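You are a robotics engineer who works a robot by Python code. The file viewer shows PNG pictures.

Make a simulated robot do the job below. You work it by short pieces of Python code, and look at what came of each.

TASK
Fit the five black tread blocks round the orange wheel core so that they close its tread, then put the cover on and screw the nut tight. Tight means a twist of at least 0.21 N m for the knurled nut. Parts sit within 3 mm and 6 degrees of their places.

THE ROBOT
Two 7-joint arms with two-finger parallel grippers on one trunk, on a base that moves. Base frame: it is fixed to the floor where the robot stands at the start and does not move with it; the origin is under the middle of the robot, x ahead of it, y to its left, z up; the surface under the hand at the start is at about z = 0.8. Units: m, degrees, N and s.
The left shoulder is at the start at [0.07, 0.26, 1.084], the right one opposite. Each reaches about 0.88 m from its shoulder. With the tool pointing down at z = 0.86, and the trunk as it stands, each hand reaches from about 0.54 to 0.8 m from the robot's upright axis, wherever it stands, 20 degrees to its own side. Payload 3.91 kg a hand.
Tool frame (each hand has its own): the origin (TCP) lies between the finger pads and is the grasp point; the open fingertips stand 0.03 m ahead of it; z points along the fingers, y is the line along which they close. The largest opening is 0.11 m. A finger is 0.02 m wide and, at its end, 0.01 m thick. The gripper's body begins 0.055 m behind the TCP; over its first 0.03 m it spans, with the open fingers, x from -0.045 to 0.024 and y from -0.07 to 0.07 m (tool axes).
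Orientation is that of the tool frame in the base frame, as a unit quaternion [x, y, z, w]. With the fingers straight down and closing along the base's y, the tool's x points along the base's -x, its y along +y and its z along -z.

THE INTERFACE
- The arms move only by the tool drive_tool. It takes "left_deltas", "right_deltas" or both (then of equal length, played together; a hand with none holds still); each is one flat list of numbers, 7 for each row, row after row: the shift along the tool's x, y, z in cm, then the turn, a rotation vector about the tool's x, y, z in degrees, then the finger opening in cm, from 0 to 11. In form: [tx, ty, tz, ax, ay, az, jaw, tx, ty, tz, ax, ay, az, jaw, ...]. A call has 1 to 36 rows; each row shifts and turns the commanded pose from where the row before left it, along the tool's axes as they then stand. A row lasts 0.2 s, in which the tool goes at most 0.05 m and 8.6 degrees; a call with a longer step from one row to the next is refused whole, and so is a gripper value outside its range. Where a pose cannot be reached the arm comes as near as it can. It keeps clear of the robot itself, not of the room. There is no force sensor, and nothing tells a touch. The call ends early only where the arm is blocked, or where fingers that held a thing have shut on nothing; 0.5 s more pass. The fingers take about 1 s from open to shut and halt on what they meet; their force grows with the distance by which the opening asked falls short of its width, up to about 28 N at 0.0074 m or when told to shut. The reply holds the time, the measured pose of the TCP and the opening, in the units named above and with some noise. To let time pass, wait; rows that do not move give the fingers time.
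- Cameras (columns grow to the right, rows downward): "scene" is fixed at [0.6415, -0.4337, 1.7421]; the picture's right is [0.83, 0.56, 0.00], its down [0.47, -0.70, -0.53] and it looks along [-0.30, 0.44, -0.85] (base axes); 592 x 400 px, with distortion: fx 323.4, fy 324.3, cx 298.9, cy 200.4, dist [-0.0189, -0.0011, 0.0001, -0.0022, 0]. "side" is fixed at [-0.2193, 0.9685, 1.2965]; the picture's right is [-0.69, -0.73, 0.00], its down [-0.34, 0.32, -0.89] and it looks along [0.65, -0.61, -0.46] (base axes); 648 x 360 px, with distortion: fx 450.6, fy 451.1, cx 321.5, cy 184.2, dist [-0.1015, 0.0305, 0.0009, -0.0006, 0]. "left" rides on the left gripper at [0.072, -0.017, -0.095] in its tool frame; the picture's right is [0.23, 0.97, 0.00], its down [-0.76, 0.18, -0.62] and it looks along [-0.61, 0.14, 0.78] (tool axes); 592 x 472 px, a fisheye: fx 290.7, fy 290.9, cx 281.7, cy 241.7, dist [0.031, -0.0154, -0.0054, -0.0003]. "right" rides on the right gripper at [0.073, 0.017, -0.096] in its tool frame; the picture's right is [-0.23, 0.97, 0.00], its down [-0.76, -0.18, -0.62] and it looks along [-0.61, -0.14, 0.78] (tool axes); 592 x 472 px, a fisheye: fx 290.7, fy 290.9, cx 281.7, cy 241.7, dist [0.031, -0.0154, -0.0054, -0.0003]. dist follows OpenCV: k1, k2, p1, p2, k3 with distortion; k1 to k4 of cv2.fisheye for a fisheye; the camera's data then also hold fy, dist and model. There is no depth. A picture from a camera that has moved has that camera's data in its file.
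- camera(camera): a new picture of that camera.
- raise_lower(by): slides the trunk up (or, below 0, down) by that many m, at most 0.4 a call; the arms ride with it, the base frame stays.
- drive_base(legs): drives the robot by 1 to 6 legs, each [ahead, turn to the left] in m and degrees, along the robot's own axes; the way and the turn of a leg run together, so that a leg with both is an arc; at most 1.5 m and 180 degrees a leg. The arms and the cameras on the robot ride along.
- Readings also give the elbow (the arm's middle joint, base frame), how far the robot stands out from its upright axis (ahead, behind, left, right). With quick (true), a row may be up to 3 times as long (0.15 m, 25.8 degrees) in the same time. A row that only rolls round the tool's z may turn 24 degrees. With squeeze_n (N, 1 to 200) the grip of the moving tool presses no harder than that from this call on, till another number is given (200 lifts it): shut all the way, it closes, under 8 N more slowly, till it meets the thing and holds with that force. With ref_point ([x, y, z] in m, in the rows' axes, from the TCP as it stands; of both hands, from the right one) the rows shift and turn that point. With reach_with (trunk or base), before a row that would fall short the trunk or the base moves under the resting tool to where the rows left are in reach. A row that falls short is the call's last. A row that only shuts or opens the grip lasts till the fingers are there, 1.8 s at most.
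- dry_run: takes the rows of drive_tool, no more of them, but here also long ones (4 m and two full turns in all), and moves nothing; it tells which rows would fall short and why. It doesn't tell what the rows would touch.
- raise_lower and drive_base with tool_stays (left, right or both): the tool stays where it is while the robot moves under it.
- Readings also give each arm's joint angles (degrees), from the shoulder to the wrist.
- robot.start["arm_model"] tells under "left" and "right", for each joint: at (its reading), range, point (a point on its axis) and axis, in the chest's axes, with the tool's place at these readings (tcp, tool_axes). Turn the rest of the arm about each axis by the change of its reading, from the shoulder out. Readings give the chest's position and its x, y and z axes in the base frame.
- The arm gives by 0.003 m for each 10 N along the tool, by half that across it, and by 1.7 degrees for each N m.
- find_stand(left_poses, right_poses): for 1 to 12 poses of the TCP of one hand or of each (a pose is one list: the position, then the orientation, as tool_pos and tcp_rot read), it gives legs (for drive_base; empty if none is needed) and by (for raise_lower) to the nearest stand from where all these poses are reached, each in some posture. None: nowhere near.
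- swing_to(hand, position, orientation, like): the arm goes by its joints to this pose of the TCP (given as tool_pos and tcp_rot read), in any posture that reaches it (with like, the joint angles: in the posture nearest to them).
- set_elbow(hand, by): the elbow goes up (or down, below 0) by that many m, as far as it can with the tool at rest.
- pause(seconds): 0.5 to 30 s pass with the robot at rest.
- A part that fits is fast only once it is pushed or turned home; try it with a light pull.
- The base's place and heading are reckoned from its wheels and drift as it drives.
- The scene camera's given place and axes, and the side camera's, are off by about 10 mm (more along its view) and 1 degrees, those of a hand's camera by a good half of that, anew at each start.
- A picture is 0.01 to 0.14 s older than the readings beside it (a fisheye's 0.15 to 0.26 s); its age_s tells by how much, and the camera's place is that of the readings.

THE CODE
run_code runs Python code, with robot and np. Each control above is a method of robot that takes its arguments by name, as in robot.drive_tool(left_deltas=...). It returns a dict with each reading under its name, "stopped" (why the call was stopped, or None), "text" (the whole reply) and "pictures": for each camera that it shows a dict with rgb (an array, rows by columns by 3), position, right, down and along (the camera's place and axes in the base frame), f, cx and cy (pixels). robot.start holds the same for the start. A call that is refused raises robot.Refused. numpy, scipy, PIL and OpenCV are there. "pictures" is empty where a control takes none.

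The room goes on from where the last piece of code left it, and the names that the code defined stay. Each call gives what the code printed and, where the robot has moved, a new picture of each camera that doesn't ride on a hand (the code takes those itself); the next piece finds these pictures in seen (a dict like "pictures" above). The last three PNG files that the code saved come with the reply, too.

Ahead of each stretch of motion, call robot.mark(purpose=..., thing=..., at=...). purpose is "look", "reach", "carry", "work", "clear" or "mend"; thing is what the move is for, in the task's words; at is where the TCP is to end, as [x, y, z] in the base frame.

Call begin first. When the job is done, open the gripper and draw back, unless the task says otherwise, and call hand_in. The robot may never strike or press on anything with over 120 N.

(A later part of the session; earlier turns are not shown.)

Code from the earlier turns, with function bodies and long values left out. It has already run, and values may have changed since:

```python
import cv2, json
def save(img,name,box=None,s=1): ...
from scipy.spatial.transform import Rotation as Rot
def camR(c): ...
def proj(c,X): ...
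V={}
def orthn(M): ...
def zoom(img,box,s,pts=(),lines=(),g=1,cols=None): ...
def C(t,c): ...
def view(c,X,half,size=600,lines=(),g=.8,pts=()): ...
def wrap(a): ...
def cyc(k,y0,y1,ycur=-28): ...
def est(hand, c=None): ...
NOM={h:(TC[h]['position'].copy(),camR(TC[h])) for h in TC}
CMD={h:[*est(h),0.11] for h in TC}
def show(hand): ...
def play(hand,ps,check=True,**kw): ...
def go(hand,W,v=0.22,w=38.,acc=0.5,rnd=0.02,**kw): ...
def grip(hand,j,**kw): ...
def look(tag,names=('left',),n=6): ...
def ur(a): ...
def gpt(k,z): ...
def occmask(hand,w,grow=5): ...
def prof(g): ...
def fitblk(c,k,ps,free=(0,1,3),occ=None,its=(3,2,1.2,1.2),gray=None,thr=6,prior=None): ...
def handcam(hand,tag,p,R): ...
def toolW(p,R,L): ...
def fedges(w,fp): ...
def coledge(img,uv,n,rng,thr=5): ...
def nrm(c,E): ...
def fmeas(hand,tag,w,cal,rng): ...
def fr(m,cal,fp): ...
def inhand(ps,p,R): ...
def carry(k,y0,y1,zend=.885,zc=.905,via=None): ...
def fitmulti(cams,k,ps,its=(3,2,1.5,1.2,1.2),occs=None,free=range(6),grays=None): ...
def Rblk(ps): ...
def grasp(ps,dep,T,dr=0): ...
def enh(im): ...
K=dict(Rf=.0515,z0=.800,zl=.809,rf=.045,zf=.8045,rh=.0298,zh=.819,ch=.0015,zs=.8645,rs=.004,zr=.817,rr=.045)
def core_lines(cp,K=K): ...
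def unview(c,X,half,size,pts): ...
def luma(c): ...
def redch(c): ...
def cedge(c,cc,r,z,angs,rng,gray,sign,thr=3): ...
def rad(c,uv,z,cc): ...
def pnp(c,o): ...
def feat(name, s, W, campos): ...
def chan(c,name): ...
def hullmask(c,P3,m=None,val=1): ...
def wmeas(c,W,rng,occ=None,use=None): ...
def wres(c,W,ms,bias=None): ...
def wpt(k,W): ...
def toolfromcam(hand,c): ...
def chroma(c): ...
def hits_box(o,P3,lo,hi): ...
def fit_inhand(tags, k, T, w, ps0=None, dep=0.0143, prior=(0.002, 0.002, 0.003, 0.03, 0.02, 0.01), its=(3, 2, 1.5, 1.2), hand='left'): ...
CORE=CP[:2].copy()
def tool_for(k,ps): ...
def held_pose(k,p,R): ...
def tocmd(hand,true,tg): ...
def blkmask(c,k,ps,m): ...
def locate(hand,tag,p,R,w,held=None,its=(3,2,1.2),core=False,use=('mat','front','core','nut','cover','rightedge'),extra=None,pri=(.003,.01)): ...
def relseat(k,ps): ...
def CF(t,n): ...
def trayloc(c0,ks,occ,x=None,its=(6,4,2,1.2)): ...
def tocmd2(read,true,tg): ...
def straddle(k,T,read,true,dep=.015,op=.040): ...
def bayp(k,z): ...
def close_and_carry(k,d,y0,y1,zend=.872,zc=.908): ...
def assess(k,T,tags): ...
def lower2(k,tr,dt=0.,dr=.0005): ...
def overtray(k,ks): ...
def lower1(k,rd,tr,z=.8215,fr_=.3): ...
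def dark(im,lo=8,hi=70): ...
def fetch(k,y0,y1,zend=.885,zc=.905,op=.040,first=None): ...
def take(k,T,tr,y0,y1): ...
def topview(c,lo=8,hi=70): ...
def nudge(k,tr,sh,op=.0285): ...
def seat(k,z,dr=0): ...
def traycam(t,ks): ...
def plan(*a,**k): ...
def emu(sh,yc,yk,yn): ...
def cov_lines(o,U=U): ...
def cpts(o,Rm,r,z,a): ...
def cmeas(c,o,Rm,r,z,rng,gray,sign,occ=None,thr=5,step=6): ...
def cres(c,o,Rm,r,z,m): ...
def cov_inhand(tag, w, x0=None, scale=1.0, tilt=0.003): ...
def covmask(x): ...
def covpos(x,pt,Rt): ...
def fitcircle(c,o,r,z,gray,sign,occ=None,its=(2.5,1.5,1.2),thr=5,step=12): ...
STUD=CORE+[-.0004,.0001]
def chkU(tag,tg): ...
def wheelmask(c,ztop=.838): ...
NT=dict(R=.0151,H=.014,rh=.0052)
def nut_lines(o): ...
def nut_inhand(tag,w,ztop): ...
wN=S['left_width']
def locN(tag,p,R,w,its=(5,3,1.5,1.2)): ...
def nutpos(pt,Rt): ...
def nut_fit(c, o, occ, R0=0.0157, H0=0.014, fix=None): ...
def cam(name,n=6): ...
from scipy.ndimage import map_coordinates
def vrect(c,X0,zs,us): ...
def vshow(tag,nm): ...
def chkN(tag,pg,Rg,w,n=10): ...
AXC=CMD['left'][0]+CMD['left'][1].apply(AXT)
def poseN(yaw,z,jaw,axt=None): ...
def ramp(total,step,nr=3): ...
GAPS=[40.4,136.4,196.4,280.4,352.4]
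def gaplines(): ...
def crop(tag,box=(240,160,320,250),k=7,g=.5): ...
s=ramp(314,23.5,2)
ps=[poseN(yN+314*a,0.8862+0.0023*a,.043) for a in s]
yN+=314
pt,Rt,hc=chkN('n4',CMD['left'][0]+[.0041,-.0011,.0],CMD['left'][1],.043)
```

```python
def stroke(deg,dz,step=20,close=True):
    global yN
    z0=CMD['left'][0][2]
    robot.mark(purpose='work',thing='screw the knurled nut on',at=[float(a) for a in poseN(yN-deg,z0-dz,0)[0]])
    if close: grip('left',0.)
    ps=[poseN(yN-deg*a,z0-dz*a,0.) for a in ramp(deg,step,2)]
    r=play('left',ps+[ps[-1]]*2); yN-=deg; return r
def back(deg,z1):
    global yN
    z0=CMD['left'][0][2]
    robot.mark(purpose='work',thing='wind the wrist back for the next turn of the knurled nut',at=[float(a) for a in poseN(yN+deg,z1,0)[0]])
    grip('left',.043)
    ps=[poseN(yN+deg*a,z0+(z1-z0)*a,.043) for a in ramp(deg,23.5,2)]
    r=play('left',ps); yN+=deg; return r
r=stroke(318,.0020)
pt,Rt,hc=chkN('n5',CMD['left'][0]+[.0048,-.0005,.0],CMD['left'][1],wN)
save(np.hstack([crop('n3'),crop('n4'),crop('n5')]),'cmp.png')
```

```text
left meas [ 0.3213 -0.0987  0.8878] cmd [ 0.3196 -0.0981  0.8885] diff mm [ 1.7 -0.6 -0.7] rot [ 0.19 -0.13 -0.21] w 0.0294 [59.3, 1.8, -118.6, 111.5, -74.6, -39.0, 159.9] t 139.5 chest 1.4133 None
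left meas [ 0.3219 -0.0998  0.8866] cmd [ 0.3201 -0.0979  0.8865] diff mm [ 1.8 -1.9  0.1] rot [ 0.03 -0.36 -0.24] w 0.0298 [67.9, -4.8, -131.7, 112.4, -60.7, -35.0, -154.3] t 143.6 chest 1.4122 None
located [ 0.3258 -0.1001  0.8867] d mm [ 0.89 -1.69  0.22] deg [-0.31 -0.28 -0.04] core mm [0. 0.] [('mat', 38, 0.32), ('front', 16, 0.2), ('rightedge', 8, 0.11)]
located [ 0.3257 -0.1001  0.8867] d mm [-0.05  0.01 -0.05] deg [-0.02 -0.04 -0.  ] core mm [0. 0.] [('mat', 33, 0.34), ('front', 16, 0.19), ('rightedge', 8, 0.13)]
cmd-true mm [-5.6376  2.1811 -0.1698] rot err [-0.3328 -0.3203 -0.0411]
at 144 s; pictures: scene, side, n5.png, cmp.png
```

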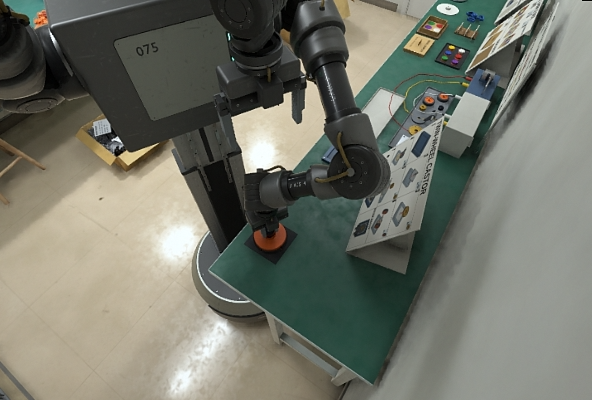

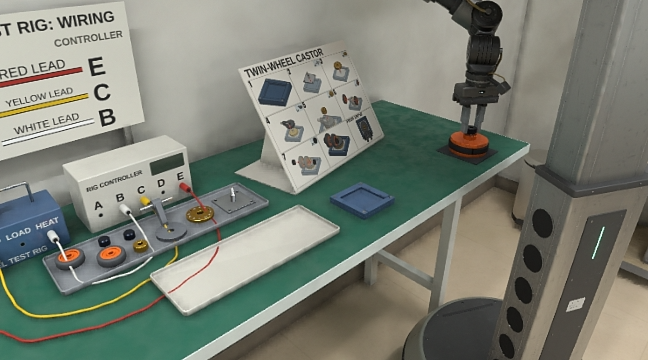

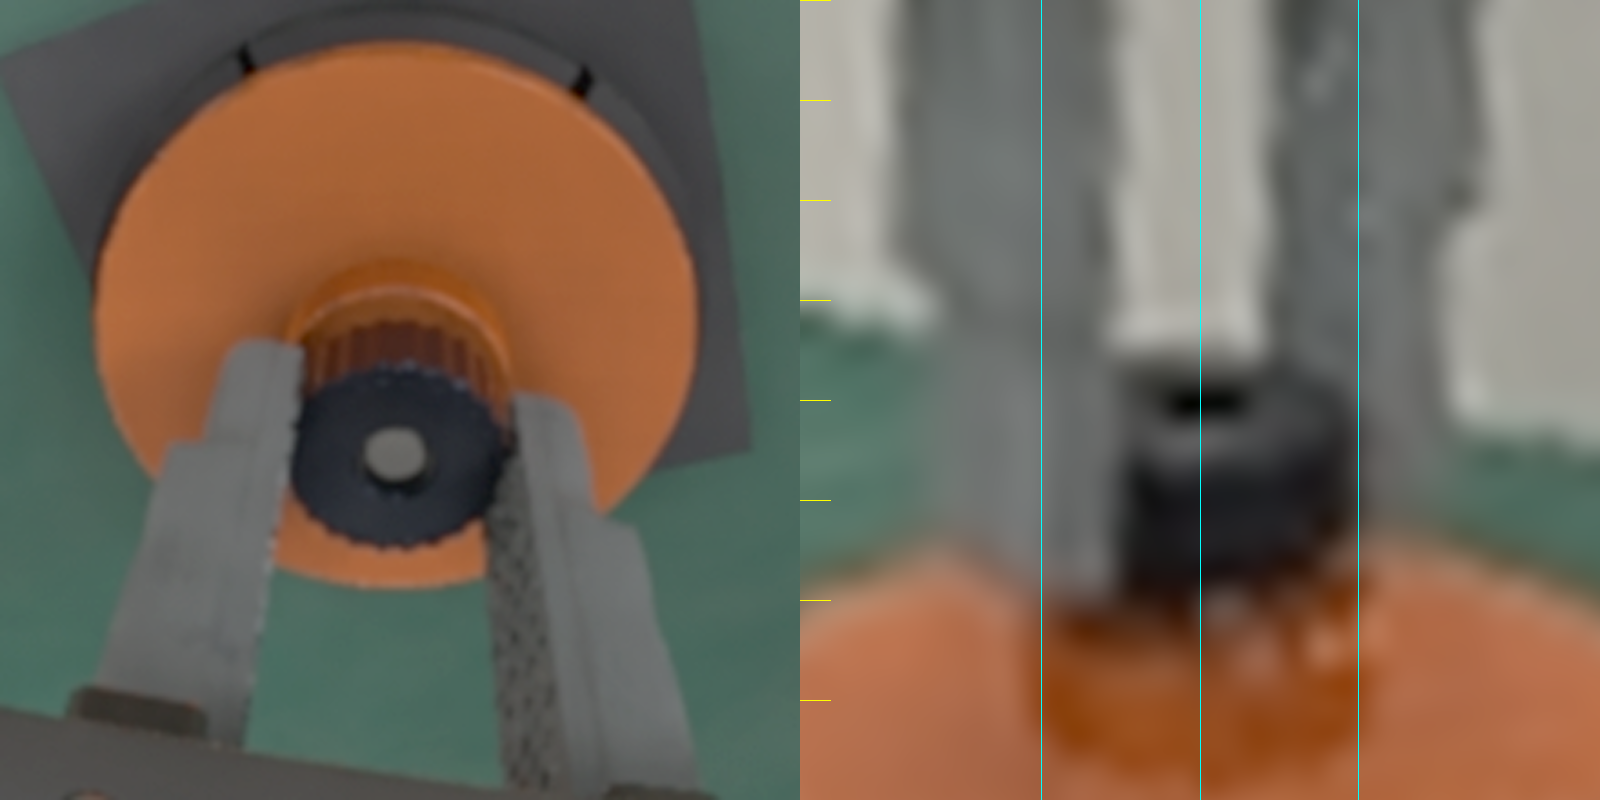

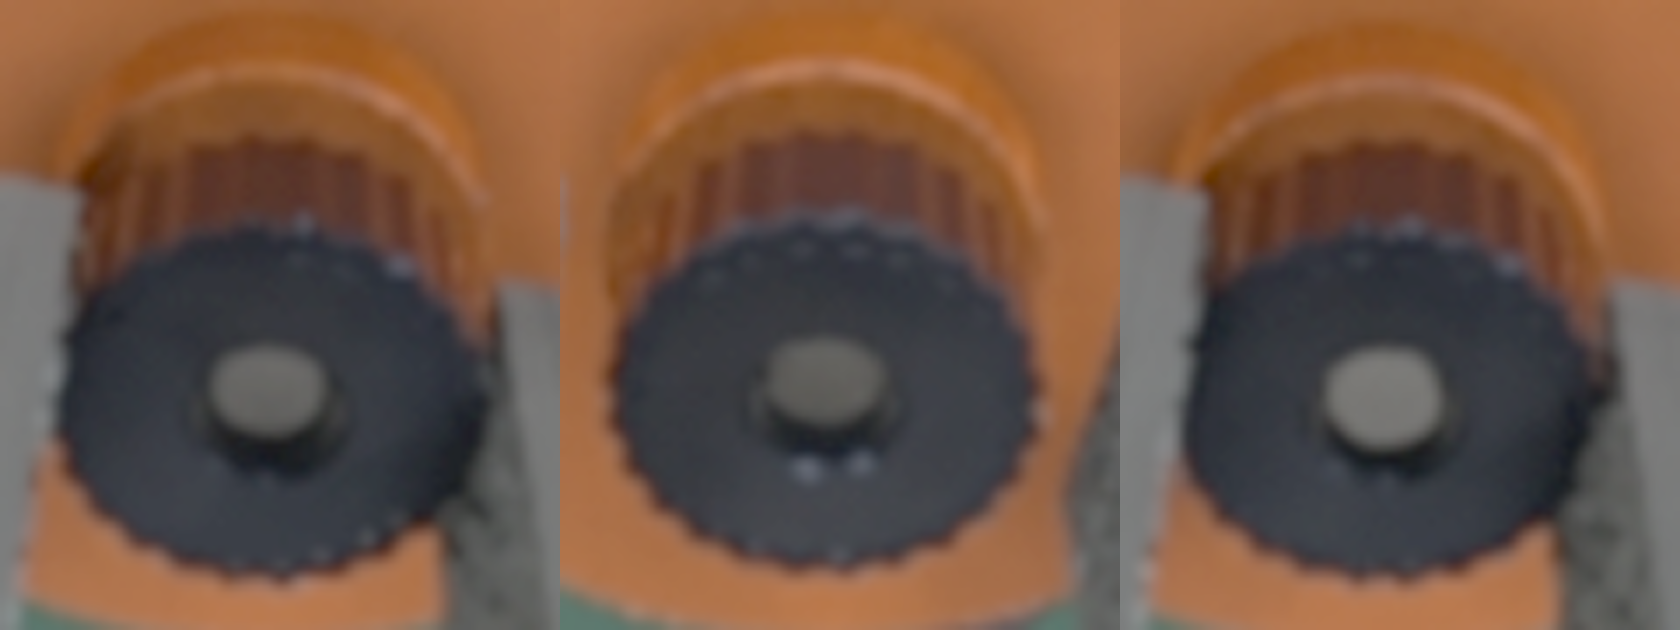

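```python
back(320,.8868)
r=stroke(320,.0018,step=22)
pt,Rt,hc=chkN('n6',CMD['left'][0]+[.0052,-.001,.0],CMD['left'][1],wN)
save(np.hstack([crop('n3'),crop('n5'),crop('n6')]),'cmp.png')
```

```text
left meas [ 0.3215 -0.0967  0.8867] cmd [ 0.3201 -0.0979  0.8865] diff mm [1.4 1.2 0.2] rot [ 0.17 -0.28 -0.38] w 0.0429 [67.9, -4.8, -131.8, 112.5, -60.7, -35.1, -154.3] t 144.5 chest 1.4123 None
left meas [ 0.3217 -0.0978  0.8864] cmd [ 0.3197 -0.0981  0.8868] diff mm [ 2.   0.3 -0.4] rot [ 0.16  0.03 -0.08] w 0.0429 [60.1, 1.3, -119.9, 111.3, -72.8, -38.6, 161.8] t 148.1 chest 1.4131 None
left meas [ 0.3212 -0.0993  0.887 ] cmd [ 0.3197 -0.0981  0.8868] diff mm [ 1.5 -1.2  0.2] rot [ 0.16  0.03 -0.08] w 0.0298 [60.1, 1.4, -119.9, 111.3, -72.8, -38.7, 161.7] t 148.9 chest 1.4131 None
left meas [ 0.3219 -0.0976  0.885 ] cmd [ 0.3201 -0.0979  0.885 ] diff mm [1.8 0.3 0. ] rot [ 0.03  0.11 -0.24] w 0.0297 [66.4, -3.7, -130.0, 112.0, -62.2, -35.5, -155.2] t 152.8 chest 1.4136 None
located [ 0.3231 -0.0988  0.885 ] d mm [-2.18  0.12  0.02] deg [-0.37  0.06  0.25] core mm [0. 0.] [('mat', 35, 0.31), ('front', 17, 0.21), ('rightedge', 8, 0.09)]
located [ 0.323  -0.0988  0.8851] d mm [-0.11 -0.03  0.1 ] deg [ 0.02 -0.08  0.  ] core mm [0. 0.] [('mat', 34, 0.3), ('front', 17, 0.21), ('rightedge', 8, 0.13)]
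cmd-true mm [-2.9063  0.9117 -0.1194] rot err [-0.354  -0.0127  0.2509]
at 153 s; pictures: scene, side, n6.png, cmp.png
```

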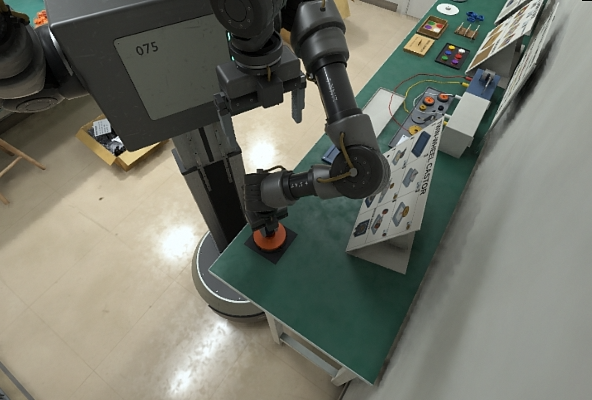

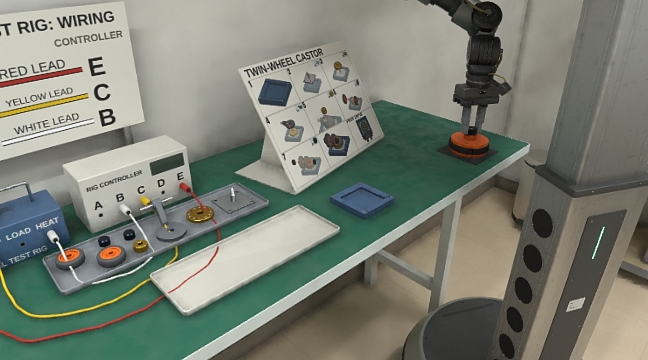

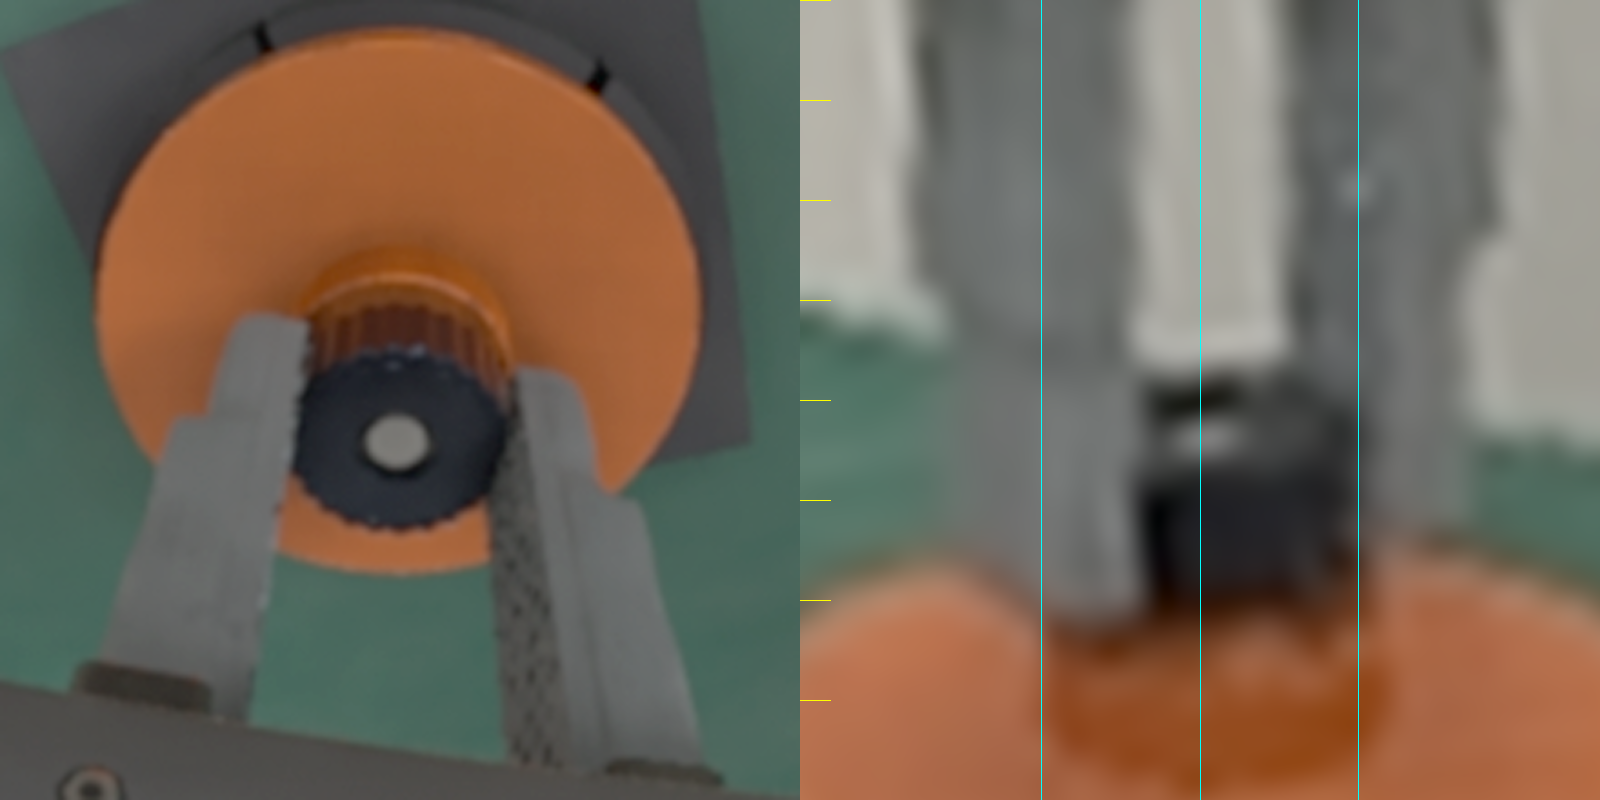

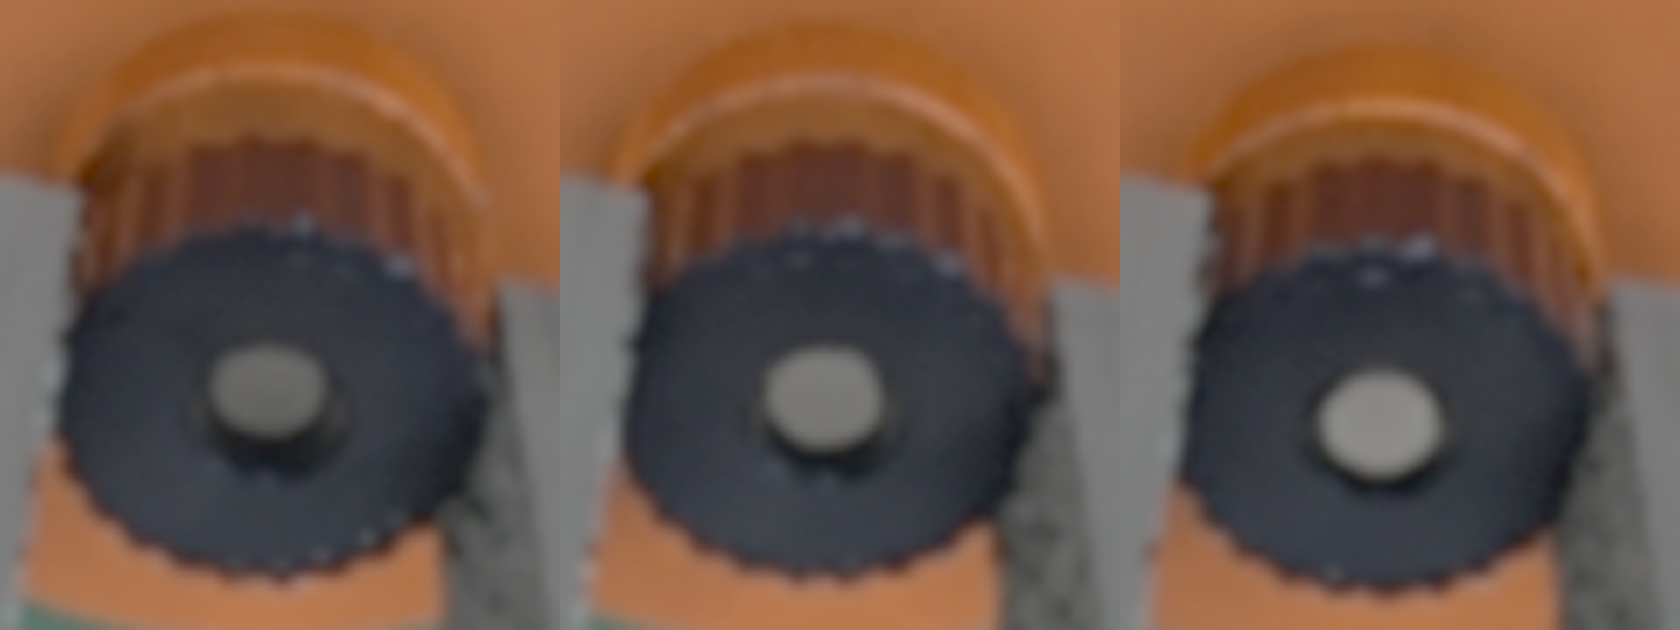

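```python
print([ (k,globals()[k]) for k in ('CV','COV','U') if k in globals()])
POS={'n6':(pt,Rt,hc)}
for tag,pg,w_ in(('n2',[0.3237,-0.0992,0.8878],wN),('n3',[0.3256,-0.0977,0.8865],wN),('n4',[0.3244,-0.099,0.888],.043),('n5',[0.3257,-0.1001,0.8867],wN),('n1',[0.3237,-0.0992,0.8914],wN)):
    q=locN(tag,np.array(pg),V[tag]['CMD']['left'][1],w_); POS[tag]=locN(tag,q[0],q[1],w_)
```

```text
[('COV', array([ 0.6608, -0.2092])), ('U', {'R': np.float64(0.049954780254944195), 'z1': np.float64(0.005709369564123135), 'rb': np.float64(0.017835130360490763), 'z2': np.float64(0.01755332508578081), 'rh': np.float64(0.005047460873009333)})]
located [ 0.324  -0.0993  0.8878] d mm [ 0.3  -0.12  0.01] deg [ 0.04 -0.42 -0.04] core mm [0. 0.] [('mat', 38, 0.24), ('front', 16, 0.13)]
located [ 0.3238 -0.0993  0.8878] d mm [-0.17  0.02 -0.  ] deg [-0.02 -0.09  0.  ] core mm [0. 0.] [('mat', 38, 0.23), ('front', 16, 0.13)]
located [ 0.3257 -0.0977  0.8865] d mm [ 0.08 -0.03  0.03] deg [-0.42 -0.37  0.13] core mm [0. 0.] [('mat', 33, 0.38), ('front', 23, 0.16), ('rightedge', 9, 0.09)]
located [ 0.3256 -0.0977  0.8865] d mm [-0.07  0.03 -0.03] deg [-0.02 -0.04  0.  ] core mm [0. 0.] [('mat', 33, 0.38), ('front', 23, 0.16), ('rightedge', 9, 0.14)]
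located [ 0.3245 -0.099   0.8879] d mm [ 0.05 -0.02 -0.08] deg [ 0.07 -0.14 -0.74] core mm [0. 0.] [('mat', 38, 0.31), ('front', 16, 0.09)]
located [ 0.3244 -0.099   0.8879] d mm [-0.05 -0.02  0.02] deg [ 0.01 -0.03 -0.01] core mm [0. 0.] [('mat', 38, 0.3), ('front', 16, 0.1)]
located [ 0.3258 -0.1001  0.8867] d mm [ 0.11 -0.    0.  ] deg [-0.31 -0.27 -0.04] core mm [0. 0.] [('mat', 33, 0.35), ('front', 16, 0.2), ('rightedge', 8, 0.1)]
located [ 0.3257 -0.1001  0.8867] d mm [-0.07  0.05 -0.03] deg [-0.02 -0.05 -0.  ] core mm [0. 0.] [('mat', 33, 0.34), ('front', 16, 0.19), ('rightedge', 8, 0.12)]
located [ 0.3239 -0.0994  0.8913] d mm [ 0.22 -0.23 -0.06] deg [ 0.07 -0.28 -0.11] core mm [0. 0.] [('mat', 38, 0.29), ('front', 16, 0.09)]
located [ 0.3238 -0.0994  0.8914] d mm [-0.12  0.05  0.02] deg [-0.04 -0.07  0.01] core mm [0. 0.] [('mat', 38, 0.3), ('front', 16, 0.09)]
at 153 s; pictures: none, as the robot has not moved
```

```python
from scipy.ndimage import gaussian_filter1d
def smp(g,uv): return map_coordinates(g,[uv[:,1],uv[:,0]],order=3)
def wheelstate(tag,w_=.03,verbose=True):
    p_,R_,c_=POS[tag]; rgb=c_['rgb'].astype(np.float32); red=rgb[...,0]; lum=rgb@np.array([.3,.59,.11],np.float32)
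    x_,n_,e_=fitcircle(c_,np.array([*CORE[:2],0]),.0497,.837,lum,-1,occmask('left',w_),its=(5,3,1.5,1.2),thr=3,step=5)
    ax=x_[:2]; d=c_['position'][:2]-ax; a0=np.arctan2(d[1],d[0])
    def zprof(g,r_,ang,zs):
        return np.array([smp(g,proj(c_,np.c_[ax[0]+r_*np.cos(ang),ax[1]+r_*np.sin(ang),z+0*ang])).mean() for z in zs])
    def edge(g,r_,ang,lo,hi,sg):
        zs=np.arange(lo,hi,.00005); pr=gaussian_filter1d(zprof(g,r_,ang,zs),4,order=1,mode='nearest'); return zs[np.argmax(sg*pr)]
    near=a0+np.radians(np.linspace(-30,30,61)); far=near+np.pi
    ztop=edge(lum,.0155,far,.858,.875,1)
    zbot=edge(lum,.0155,near,.847,.864,-1)
    zst=edge(lum,.004,far,.860,.870,-1)
    zs=np.arange(.843,.853,.00005); zhl=zs[np.argmax(zprof(lum,.0174,near,zs))]
    # tread gaps
    ang=a0+np.radians(np.arange(-48,48,.1)); pr=np.mean([smp(lum,proj(c_,np.c_[ax[0]+r_*np.cos(ang),ax[1]+r_*np.sin(ang),z+0*ang])) for r_,z in((.0545,.831),(.055,.830),(.055,.828))],0)
    pr=gaussian_filter1d(pr,5)-gaussian_filter1d(pr,50); 
    gs=[round(np.degrees(ang[i])%360,1) for i in range(1,len(pr)-1) if pr[i]<pr[i-1] and pr[i]<pr[i+1] and pr[i]<.5*pr.min()]
    if verbose: print(tag,'axis',ax,'R',round(x_[2],4),n_,e_,'nut top %.4f bot %.4f stud %.4f boss %.4f | top-stud %.2f gap %.2f'%(ztop,zbot,zst,zhl,(ztop-zst)*1e3,(zbot-zhl)*1e3),[float(g) for g in gs])
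    return ax,ztop,zbot,gs
for t_ in('n1','n2','n3','n4','n5','n6'): wheelstate(t_,.043 if t_=='n4' else .03)
```

```text
n1 axis [ 0.3237 -0.0984] R 0.0502 48 0.43 nut top 0.8733 bot 0.8586 stud 0.8602 boss 0.8480 | top-stud 13.05 gap 10.60 [136.4]
n2 axis [ 0.3235 -0.098 ] R 0.0503 48 0.42 nut top 0.8704 bot 0.8563 stud 0.8653 boss 0.8478 | top-stud 5.10 gap 8.50 [136.7]
n3 axis [ 0.3241 -0.0979] R 0.0503 52 0.36 nut top 0.8694 bot 0.8556 stud 0.8659 boss 0.8480 | top-stud 3.50 gap 7.65 [138.3, 194.7]
n4 axis [ 0.3237 -0.0981] R 0.0502 46 0.38 nut top 0.8692 bot 0.8553 stud 0.8654 boss 0.8479 | top-stud 3.85 gap 7.45 [136.7]
n5 axis [ 0.3252 -0.1007] R 0.0503 48 0.4 nut top 0.8683 bot 0.8542 stud 0.8660 boss 0.8478 | top-stud 2.25 gap 6.35 [133.0, 189.6]
n6 axis [ 0.3234 -0.0999] R 0.0503 52 0.32 nut top 0.8671 bot 0.8533 stud 0.8663 boss 0.8481 | top-stud 0.75 gap 5.20 [130.9, 187.2]
at 153 s; pictures: none, as the robot has not moved
```

```python
PITCH=.0015; PRE=0.
def stroke(deg,pre,step=22,close=True,hold=2,**kw):
    global yN,PRE
    z0=CMD['left'][0][2]; dp=pre-PRE; dz=PITCH*deg/360
    robot.mark(purpose='work',thing='screw the knurled nut on',at=[float(a) for a in poseN(yN-deg,z0-dz-dp,0)[0]])
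    if close: grip('left',0.,**kw)
    s=ramp(deg,step,2); k=min(3,len(s))
    ps=[poseN(yN-deg*a,z0-dz*a-dp*min(1,(i+1)/k),0.) for i,a in enumerate(s)]
    yN-=deg; PRE=pre
    return play('left',ps+[ps[-1]]*hold)
def back(deg,z1,daxis=(0,0)):
    global yN,PRE,AXC
    z0=CMD['left'][0][2]+PRE; d=np.r_[daxis,0.]
    robot.mark(purpose='work',thing='wind the wrist back for the next turn of the knurled nut',at=[float(a) for a in poseN(yN+deg,z1,0)[0]+d])
    play('left',([poseN(yN,z0,0.)] if PRE else [])+[poseN(yN,z0,.043)],check=False); PRE=0.
    ps=[]
    for a in ramp(deg,23.5,2):
        q=poseN(yN+deg*a,z0+(z1-z0)*a,.043); ps.append((q[0]+a*d,q[1],q[2]))
    AXC=AXC+d; yN+=deg
    return play('left',ps)
def after(tag,w_=.03):
    global pt,Rt,hc
    pt,Rt,hc=POS[tag]=chkN(tag,CMD['left'][0]+[.0045,-.001,PRE],CMD['left'][1],w_)
    return wheelstate(tag,w_)
back(320,.8870,(0,-.001))
r=stroke(320,.0025)
ws=after('n7')
save(np.hstack([crop('n5'),crop('n6'),crop('n7')]),'cmp.png')
```

```text
left meas [ 0.3209 -0.0984  0.8857] cmd [ 0.3201 -0.0979  0.885 ] diff mm [ 0.8 -0.5  0.7] rot [ 0.03  0.11 -0.24] w 0.0427 [66.6, -3.6, -130.0, 112.1, -62.2, -35.5, -155.2] t 153.9 chest 1.4135 None
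left meas [ 0.3222 -0.0991  0.8877] cmd [ 0.3197 -0.0991  0.887 ] diff mm [ 2.5 -0.   0.7] rot [ 0.03 -0.16  0.02] w 0.0427 [58.8, 1.9, -118.1, 111.0, -74.9, -39.4, 161.5] t 157.6 chest 1.4133 None
left meas [ 0.3218 -0.0993  0.8876] cmd [ 0.3197 -0.0991  0.887 ] diff mm [ 2.1 -0.2  0.6] rot [ 0.09 -0.06 -0.08] w 0.0298 [58.8, 1.9, -118.1, 111.0, -74.8, -39.4, 161.4] t 158.4 chest 1.4132 None
left meas [ 0.3213 -0.0993  0.8847] cmd [ 0.3201 -0.0989  0.8832] diff mm [ 1.2 -0.4  1.5] rot [-0.17 -0.19 -0.02] w 0.0298 [66.1, -3.3, -129.5, 111.8, -62.8, -36.0, -155.4] t 162.3 chest 1.4138 None
located [ 0.3245 -0.0994  0.8849] d mm [-0.06  0.45 -0.76] deg [-0.52 -0.09  0.22] core mm [0. 0.] [('mat', 33, 0.37), ('front', 17, 0.23), ('rightedge', 8, 0.1)]
located [ 0.3245 -0.0994  0.8848] d mm [-0.02  0.05 -0.1 ] deg [-0.04 -0.01  0.  ] core mm [0. 0.] [('mat', 34, 0.38), ('front', 17, 0.22), ('rightedge', 8, 0.09)]
cmd-true mm [-4.4125  0.4998 -1.6394] rot err [-0.5563 -0.1037  0.2214]
n7 axis [ 0.3235 -0.0999] R 0.0502 50 0.46 nut top 0.8657 bot 0.8520 stud 0.8662 boss 0.8481 | top-stud -0.50 gap 3.95 [130.6, 186.8]
at 162 s; pictures: scene, side, n7.png, cmp.png
```

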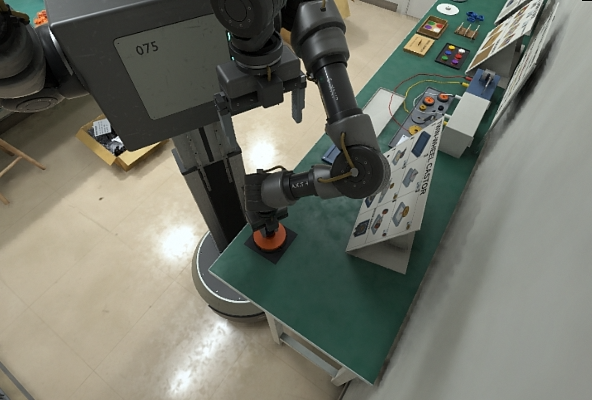

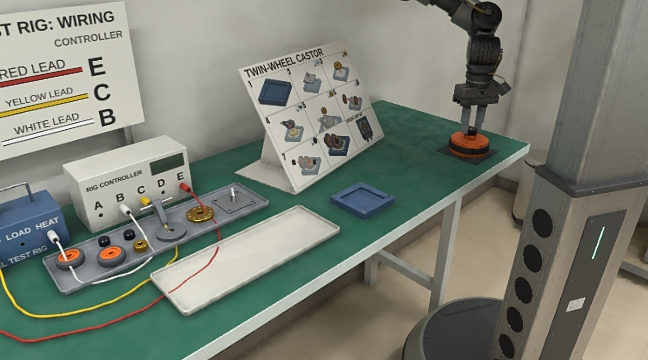

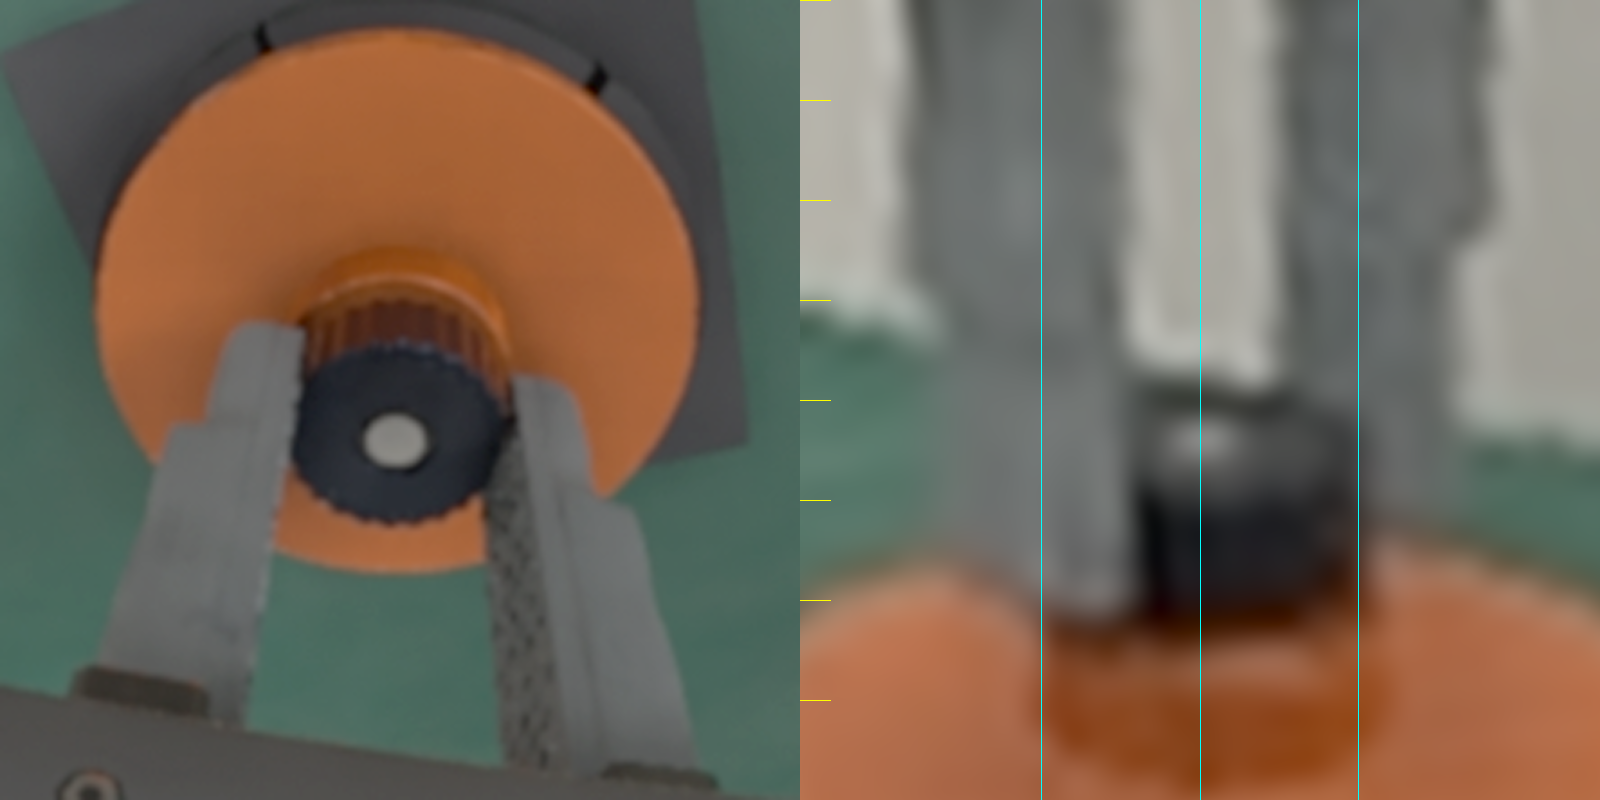

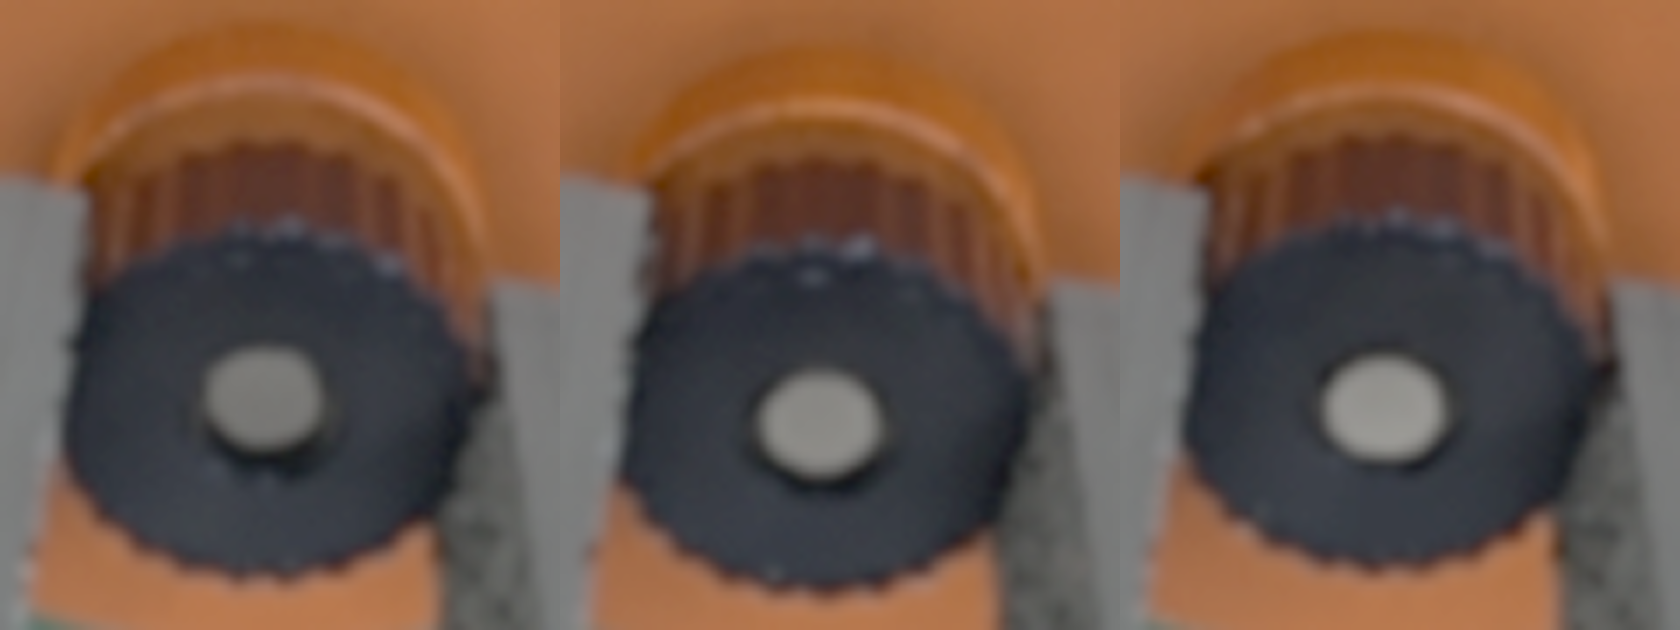

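```python
back(322,.8861)
r=stroke(324,.0028)
ws=after('n8')
save(np.hstack([crop('n6'),crop('n7'),crop('n8')]),'cmp.png')
```

```text
left meas [ 0.3219 -0.0996  0.8862] cmd [ 0.3201 -0.0989  0.8857] diff mm [ 1.8 -0.7  0.5] rot [-0.19 -0.31 -0.13] w 0.0429 [66.0, -3.5, -129.5, 111.8, -62.9, -36.0, -155.3] t 163.2 chest 1.4138 None
left meas [ 0.3197 -0.1009  0.8861] cmd [ 0.3197 -0.0991  0.8861] diff mm [ 0.  -1.8  0. ] rot [ 0.03 -0.16  0.08] w 0.0429 [60.4, 0.8, -120.7, 111.1, -72.1, -38.7, 164.2] t 166.9 chest 1.4142 None
left meas [ 0.3209 -0.1011  0.8854] cmd [ 0.3197 -0.0991  0.8861] diff mm [ 1.2 -2.  -0.7] rot [-0.06 -0.1   0.08] w 0.0301 [60.4, 0.9, -120.7, 111.0, -72.1, -38.7, 164.0] t 168.0 chest 1.4125 None
left meas [ 0.3204 -0.0996  0.8837] cmd [ 0.3201 -0.0989  0.882 ] diff mm [ 0.3 -0.7  1.8] rot [-0.06 -0.22  0.71] w 0.0311 [66.1, -3.7, -130.0, 111.5, -62.3, -36.0, -156.7] t 171.9 chest 1.4124 None
located [ 0.3234 -0.1007  0.8833] d mm [-1.21 -0.82 -1.46] deg [-0.53 -0.22  1.31] core mm [0. 0.] [('mat', 38, 0.3), ('front', 17, 0.2), ('rightedge', 8, 0.12)]
located [ 0.3233 -0.1007  0.8833] d mm [-0.1  -0.01  0.02] deg [ 0.   -0.06  0.  ] core mm [0. 0.] [('mat', 33, 0.29), ('front', 16, 0.2), ('rightedge', 8, 0.15)]
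cmd-true mm [-3.1895  1.8275 -1.3564] rot err [-0.5304 -0.2761  1.3165]
n8 axis [ 0.3218 -0.1004] R 0.0502 52 0.39 nut top 0.8650 bot 0.8512 stud 0.8663 boss 0.8478 | top-stud -1.30 gap 3.45 [171.9]
at 172 s; pictures: scene, side, n8.png, cmp.png
```

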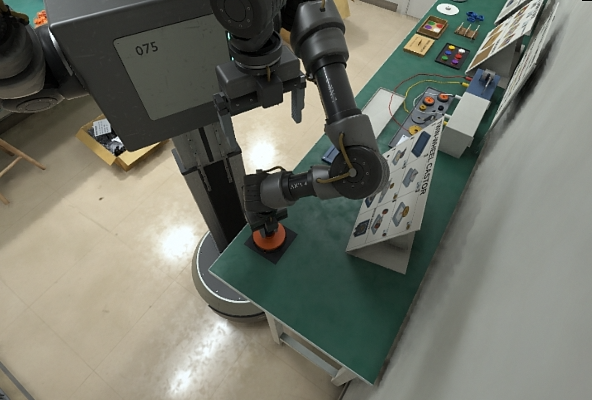

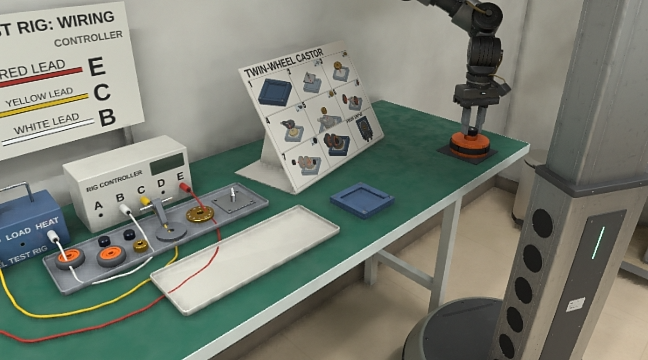

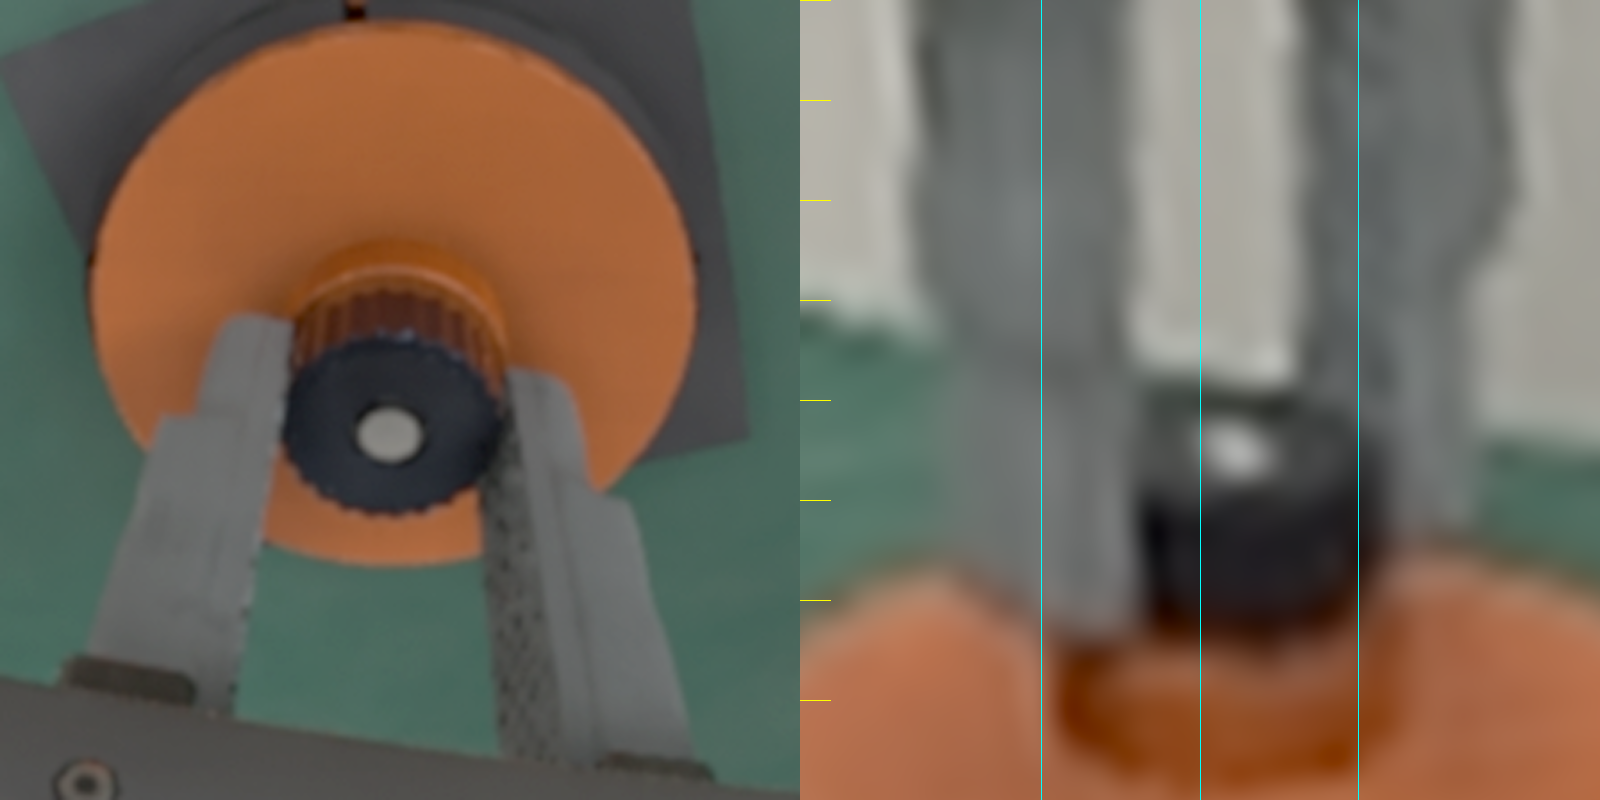

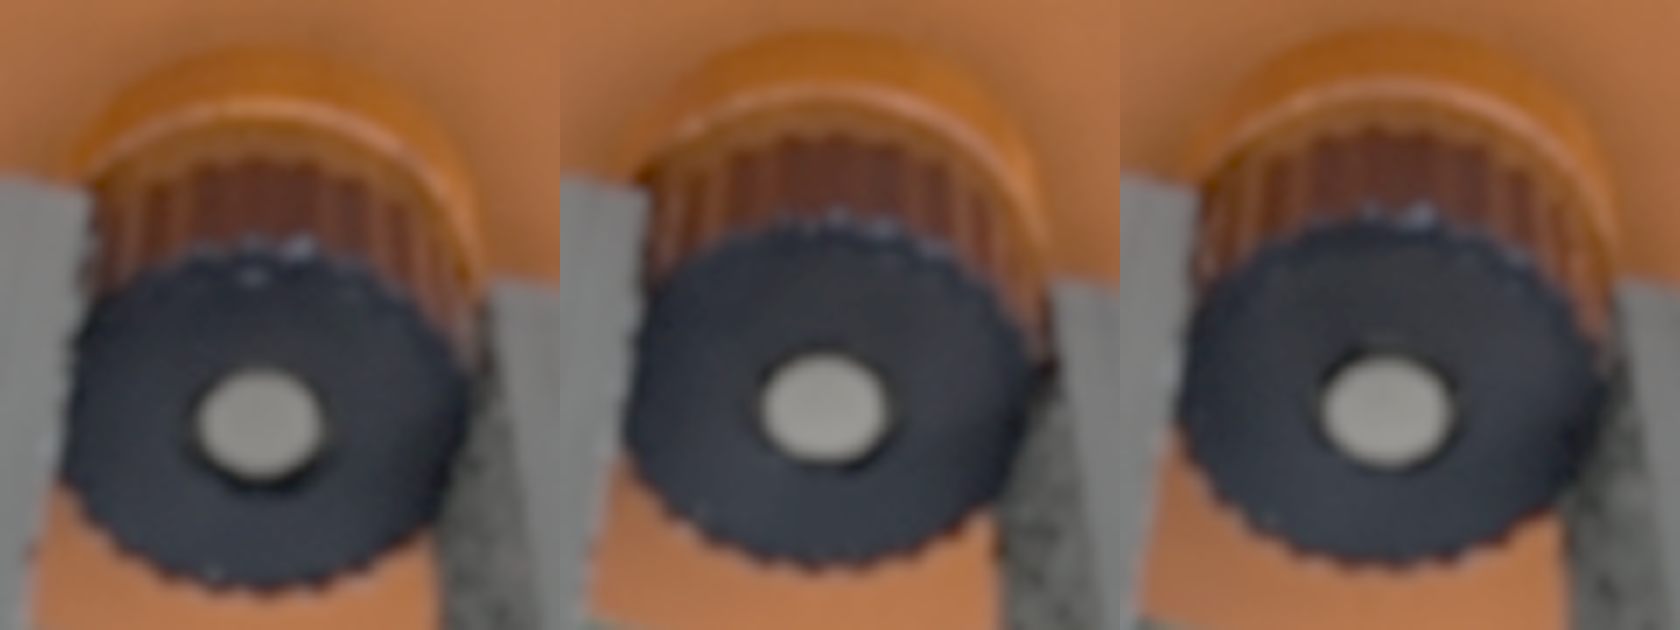

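```python
print(list(V.keys()))
def yawerr(tag):
    c_=V[tag]['left']; Rc=Rot.from_matrix(orthn(camR(c_)).T@NOM['left'][1]); return np.degrees((Rc*V[tag]['CMD']['left'][1].inv()).as_rotvec())
for t_ in('n0','n1','n2','n3','n4','n5','n6','n7','n8'): print(t_,yawerr(t_))
ax=ws[0]
def unroll(c_,ax,r_,zs,a0,half=90):
    ang=np.radians(a0+np.arange(-half,half,.125)); AA,ZZ=np.meshgrid(ang,zs)
    uv=proj(c_,np.c_[ax[0]+r_*np.cos(AA.ravel()),ax[1]+r_*np.sin(AA.ravel()),ZZ.ravel()])
    im=np.stack([smp(c_['rgb'][...,k].astype(float),uv) for k in range(3)],-1).reshape(len(zs),len(ang),3)
    im=(255*(np.clip(im,0,255)/255)**.55).astype(np.uint8).copy()
    for a in range(int(np.ceil((a0-half)/10))*10,int(a0+half),10):
        x_=int((a-a0+half)*8); cv2.line(im,(x_,0),(x_,12),(0,255,255),1); cv2.putText(im,str(a%360),(x_-12,26),0,.4,(0,255,255),1)
    return im
zs=np.arange(.842,.802,-.0002)
save(np.vstack([unroll(CF('n0','side'),CORE,.056,zs,117),unroll(CF('n8','side'),ax,.056,zs,117),unroll(CF('n0','scene'),CORE,.056,zs,314),unroll(CF('n8','scene'),ax,.056,zs,314),unroll(hc,ax,.055,zs,161)]),'un.png')
```

```text
['start', 'up', 'turned', 'A0', 'A1', 'A2', 'M0', 'M1', 'M2', 'M3', 'A3', 'A4', 'A5', 'A6', 'D0', 'D1', 'D2', 'D3', 'D4', 'D5', 'D6', 'E0', 'E1', 'E2', 'E3', 'E4', 'E5', 'E6', 'E7', 'C0', 'C1', 'C2', 'C3', 'C4', 'C5', 'C6', 'C7', 'B0', 'B1', 'B2', 'B3', 'B4', 'B5', 'B6', 'U0', 'U1', 'U2', 'U3', 'U4', 'U5', 'U6', 'U7', 'U8', 'U9', 'N0', 'N1', 'N2', 'N3', 'n0', 'n1', 'n2', 'n3', 'n4', 'n5', 'n6', 'n7', 'n8']
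n0 [ 0.2635  0.129  -0.0007]
n1 [ 0.1516  0.0634 -0.0216]
n2 [ 0.1836  0.0568 -0.0023]
n3 [ 0.1463 -0.4705  0.1   ]
n4 [0.2237 0.0391 0.2378]
n5 [ 0.1526 -0.1221 -0.2836]
n6 [ 0.1566  0.2095 -0.1463]
n7 [-0.1383 -0.1222  0.0732]
n8 [-0.0236 -0.2106  0.7453]
at 172 s; pictures: un.png
```

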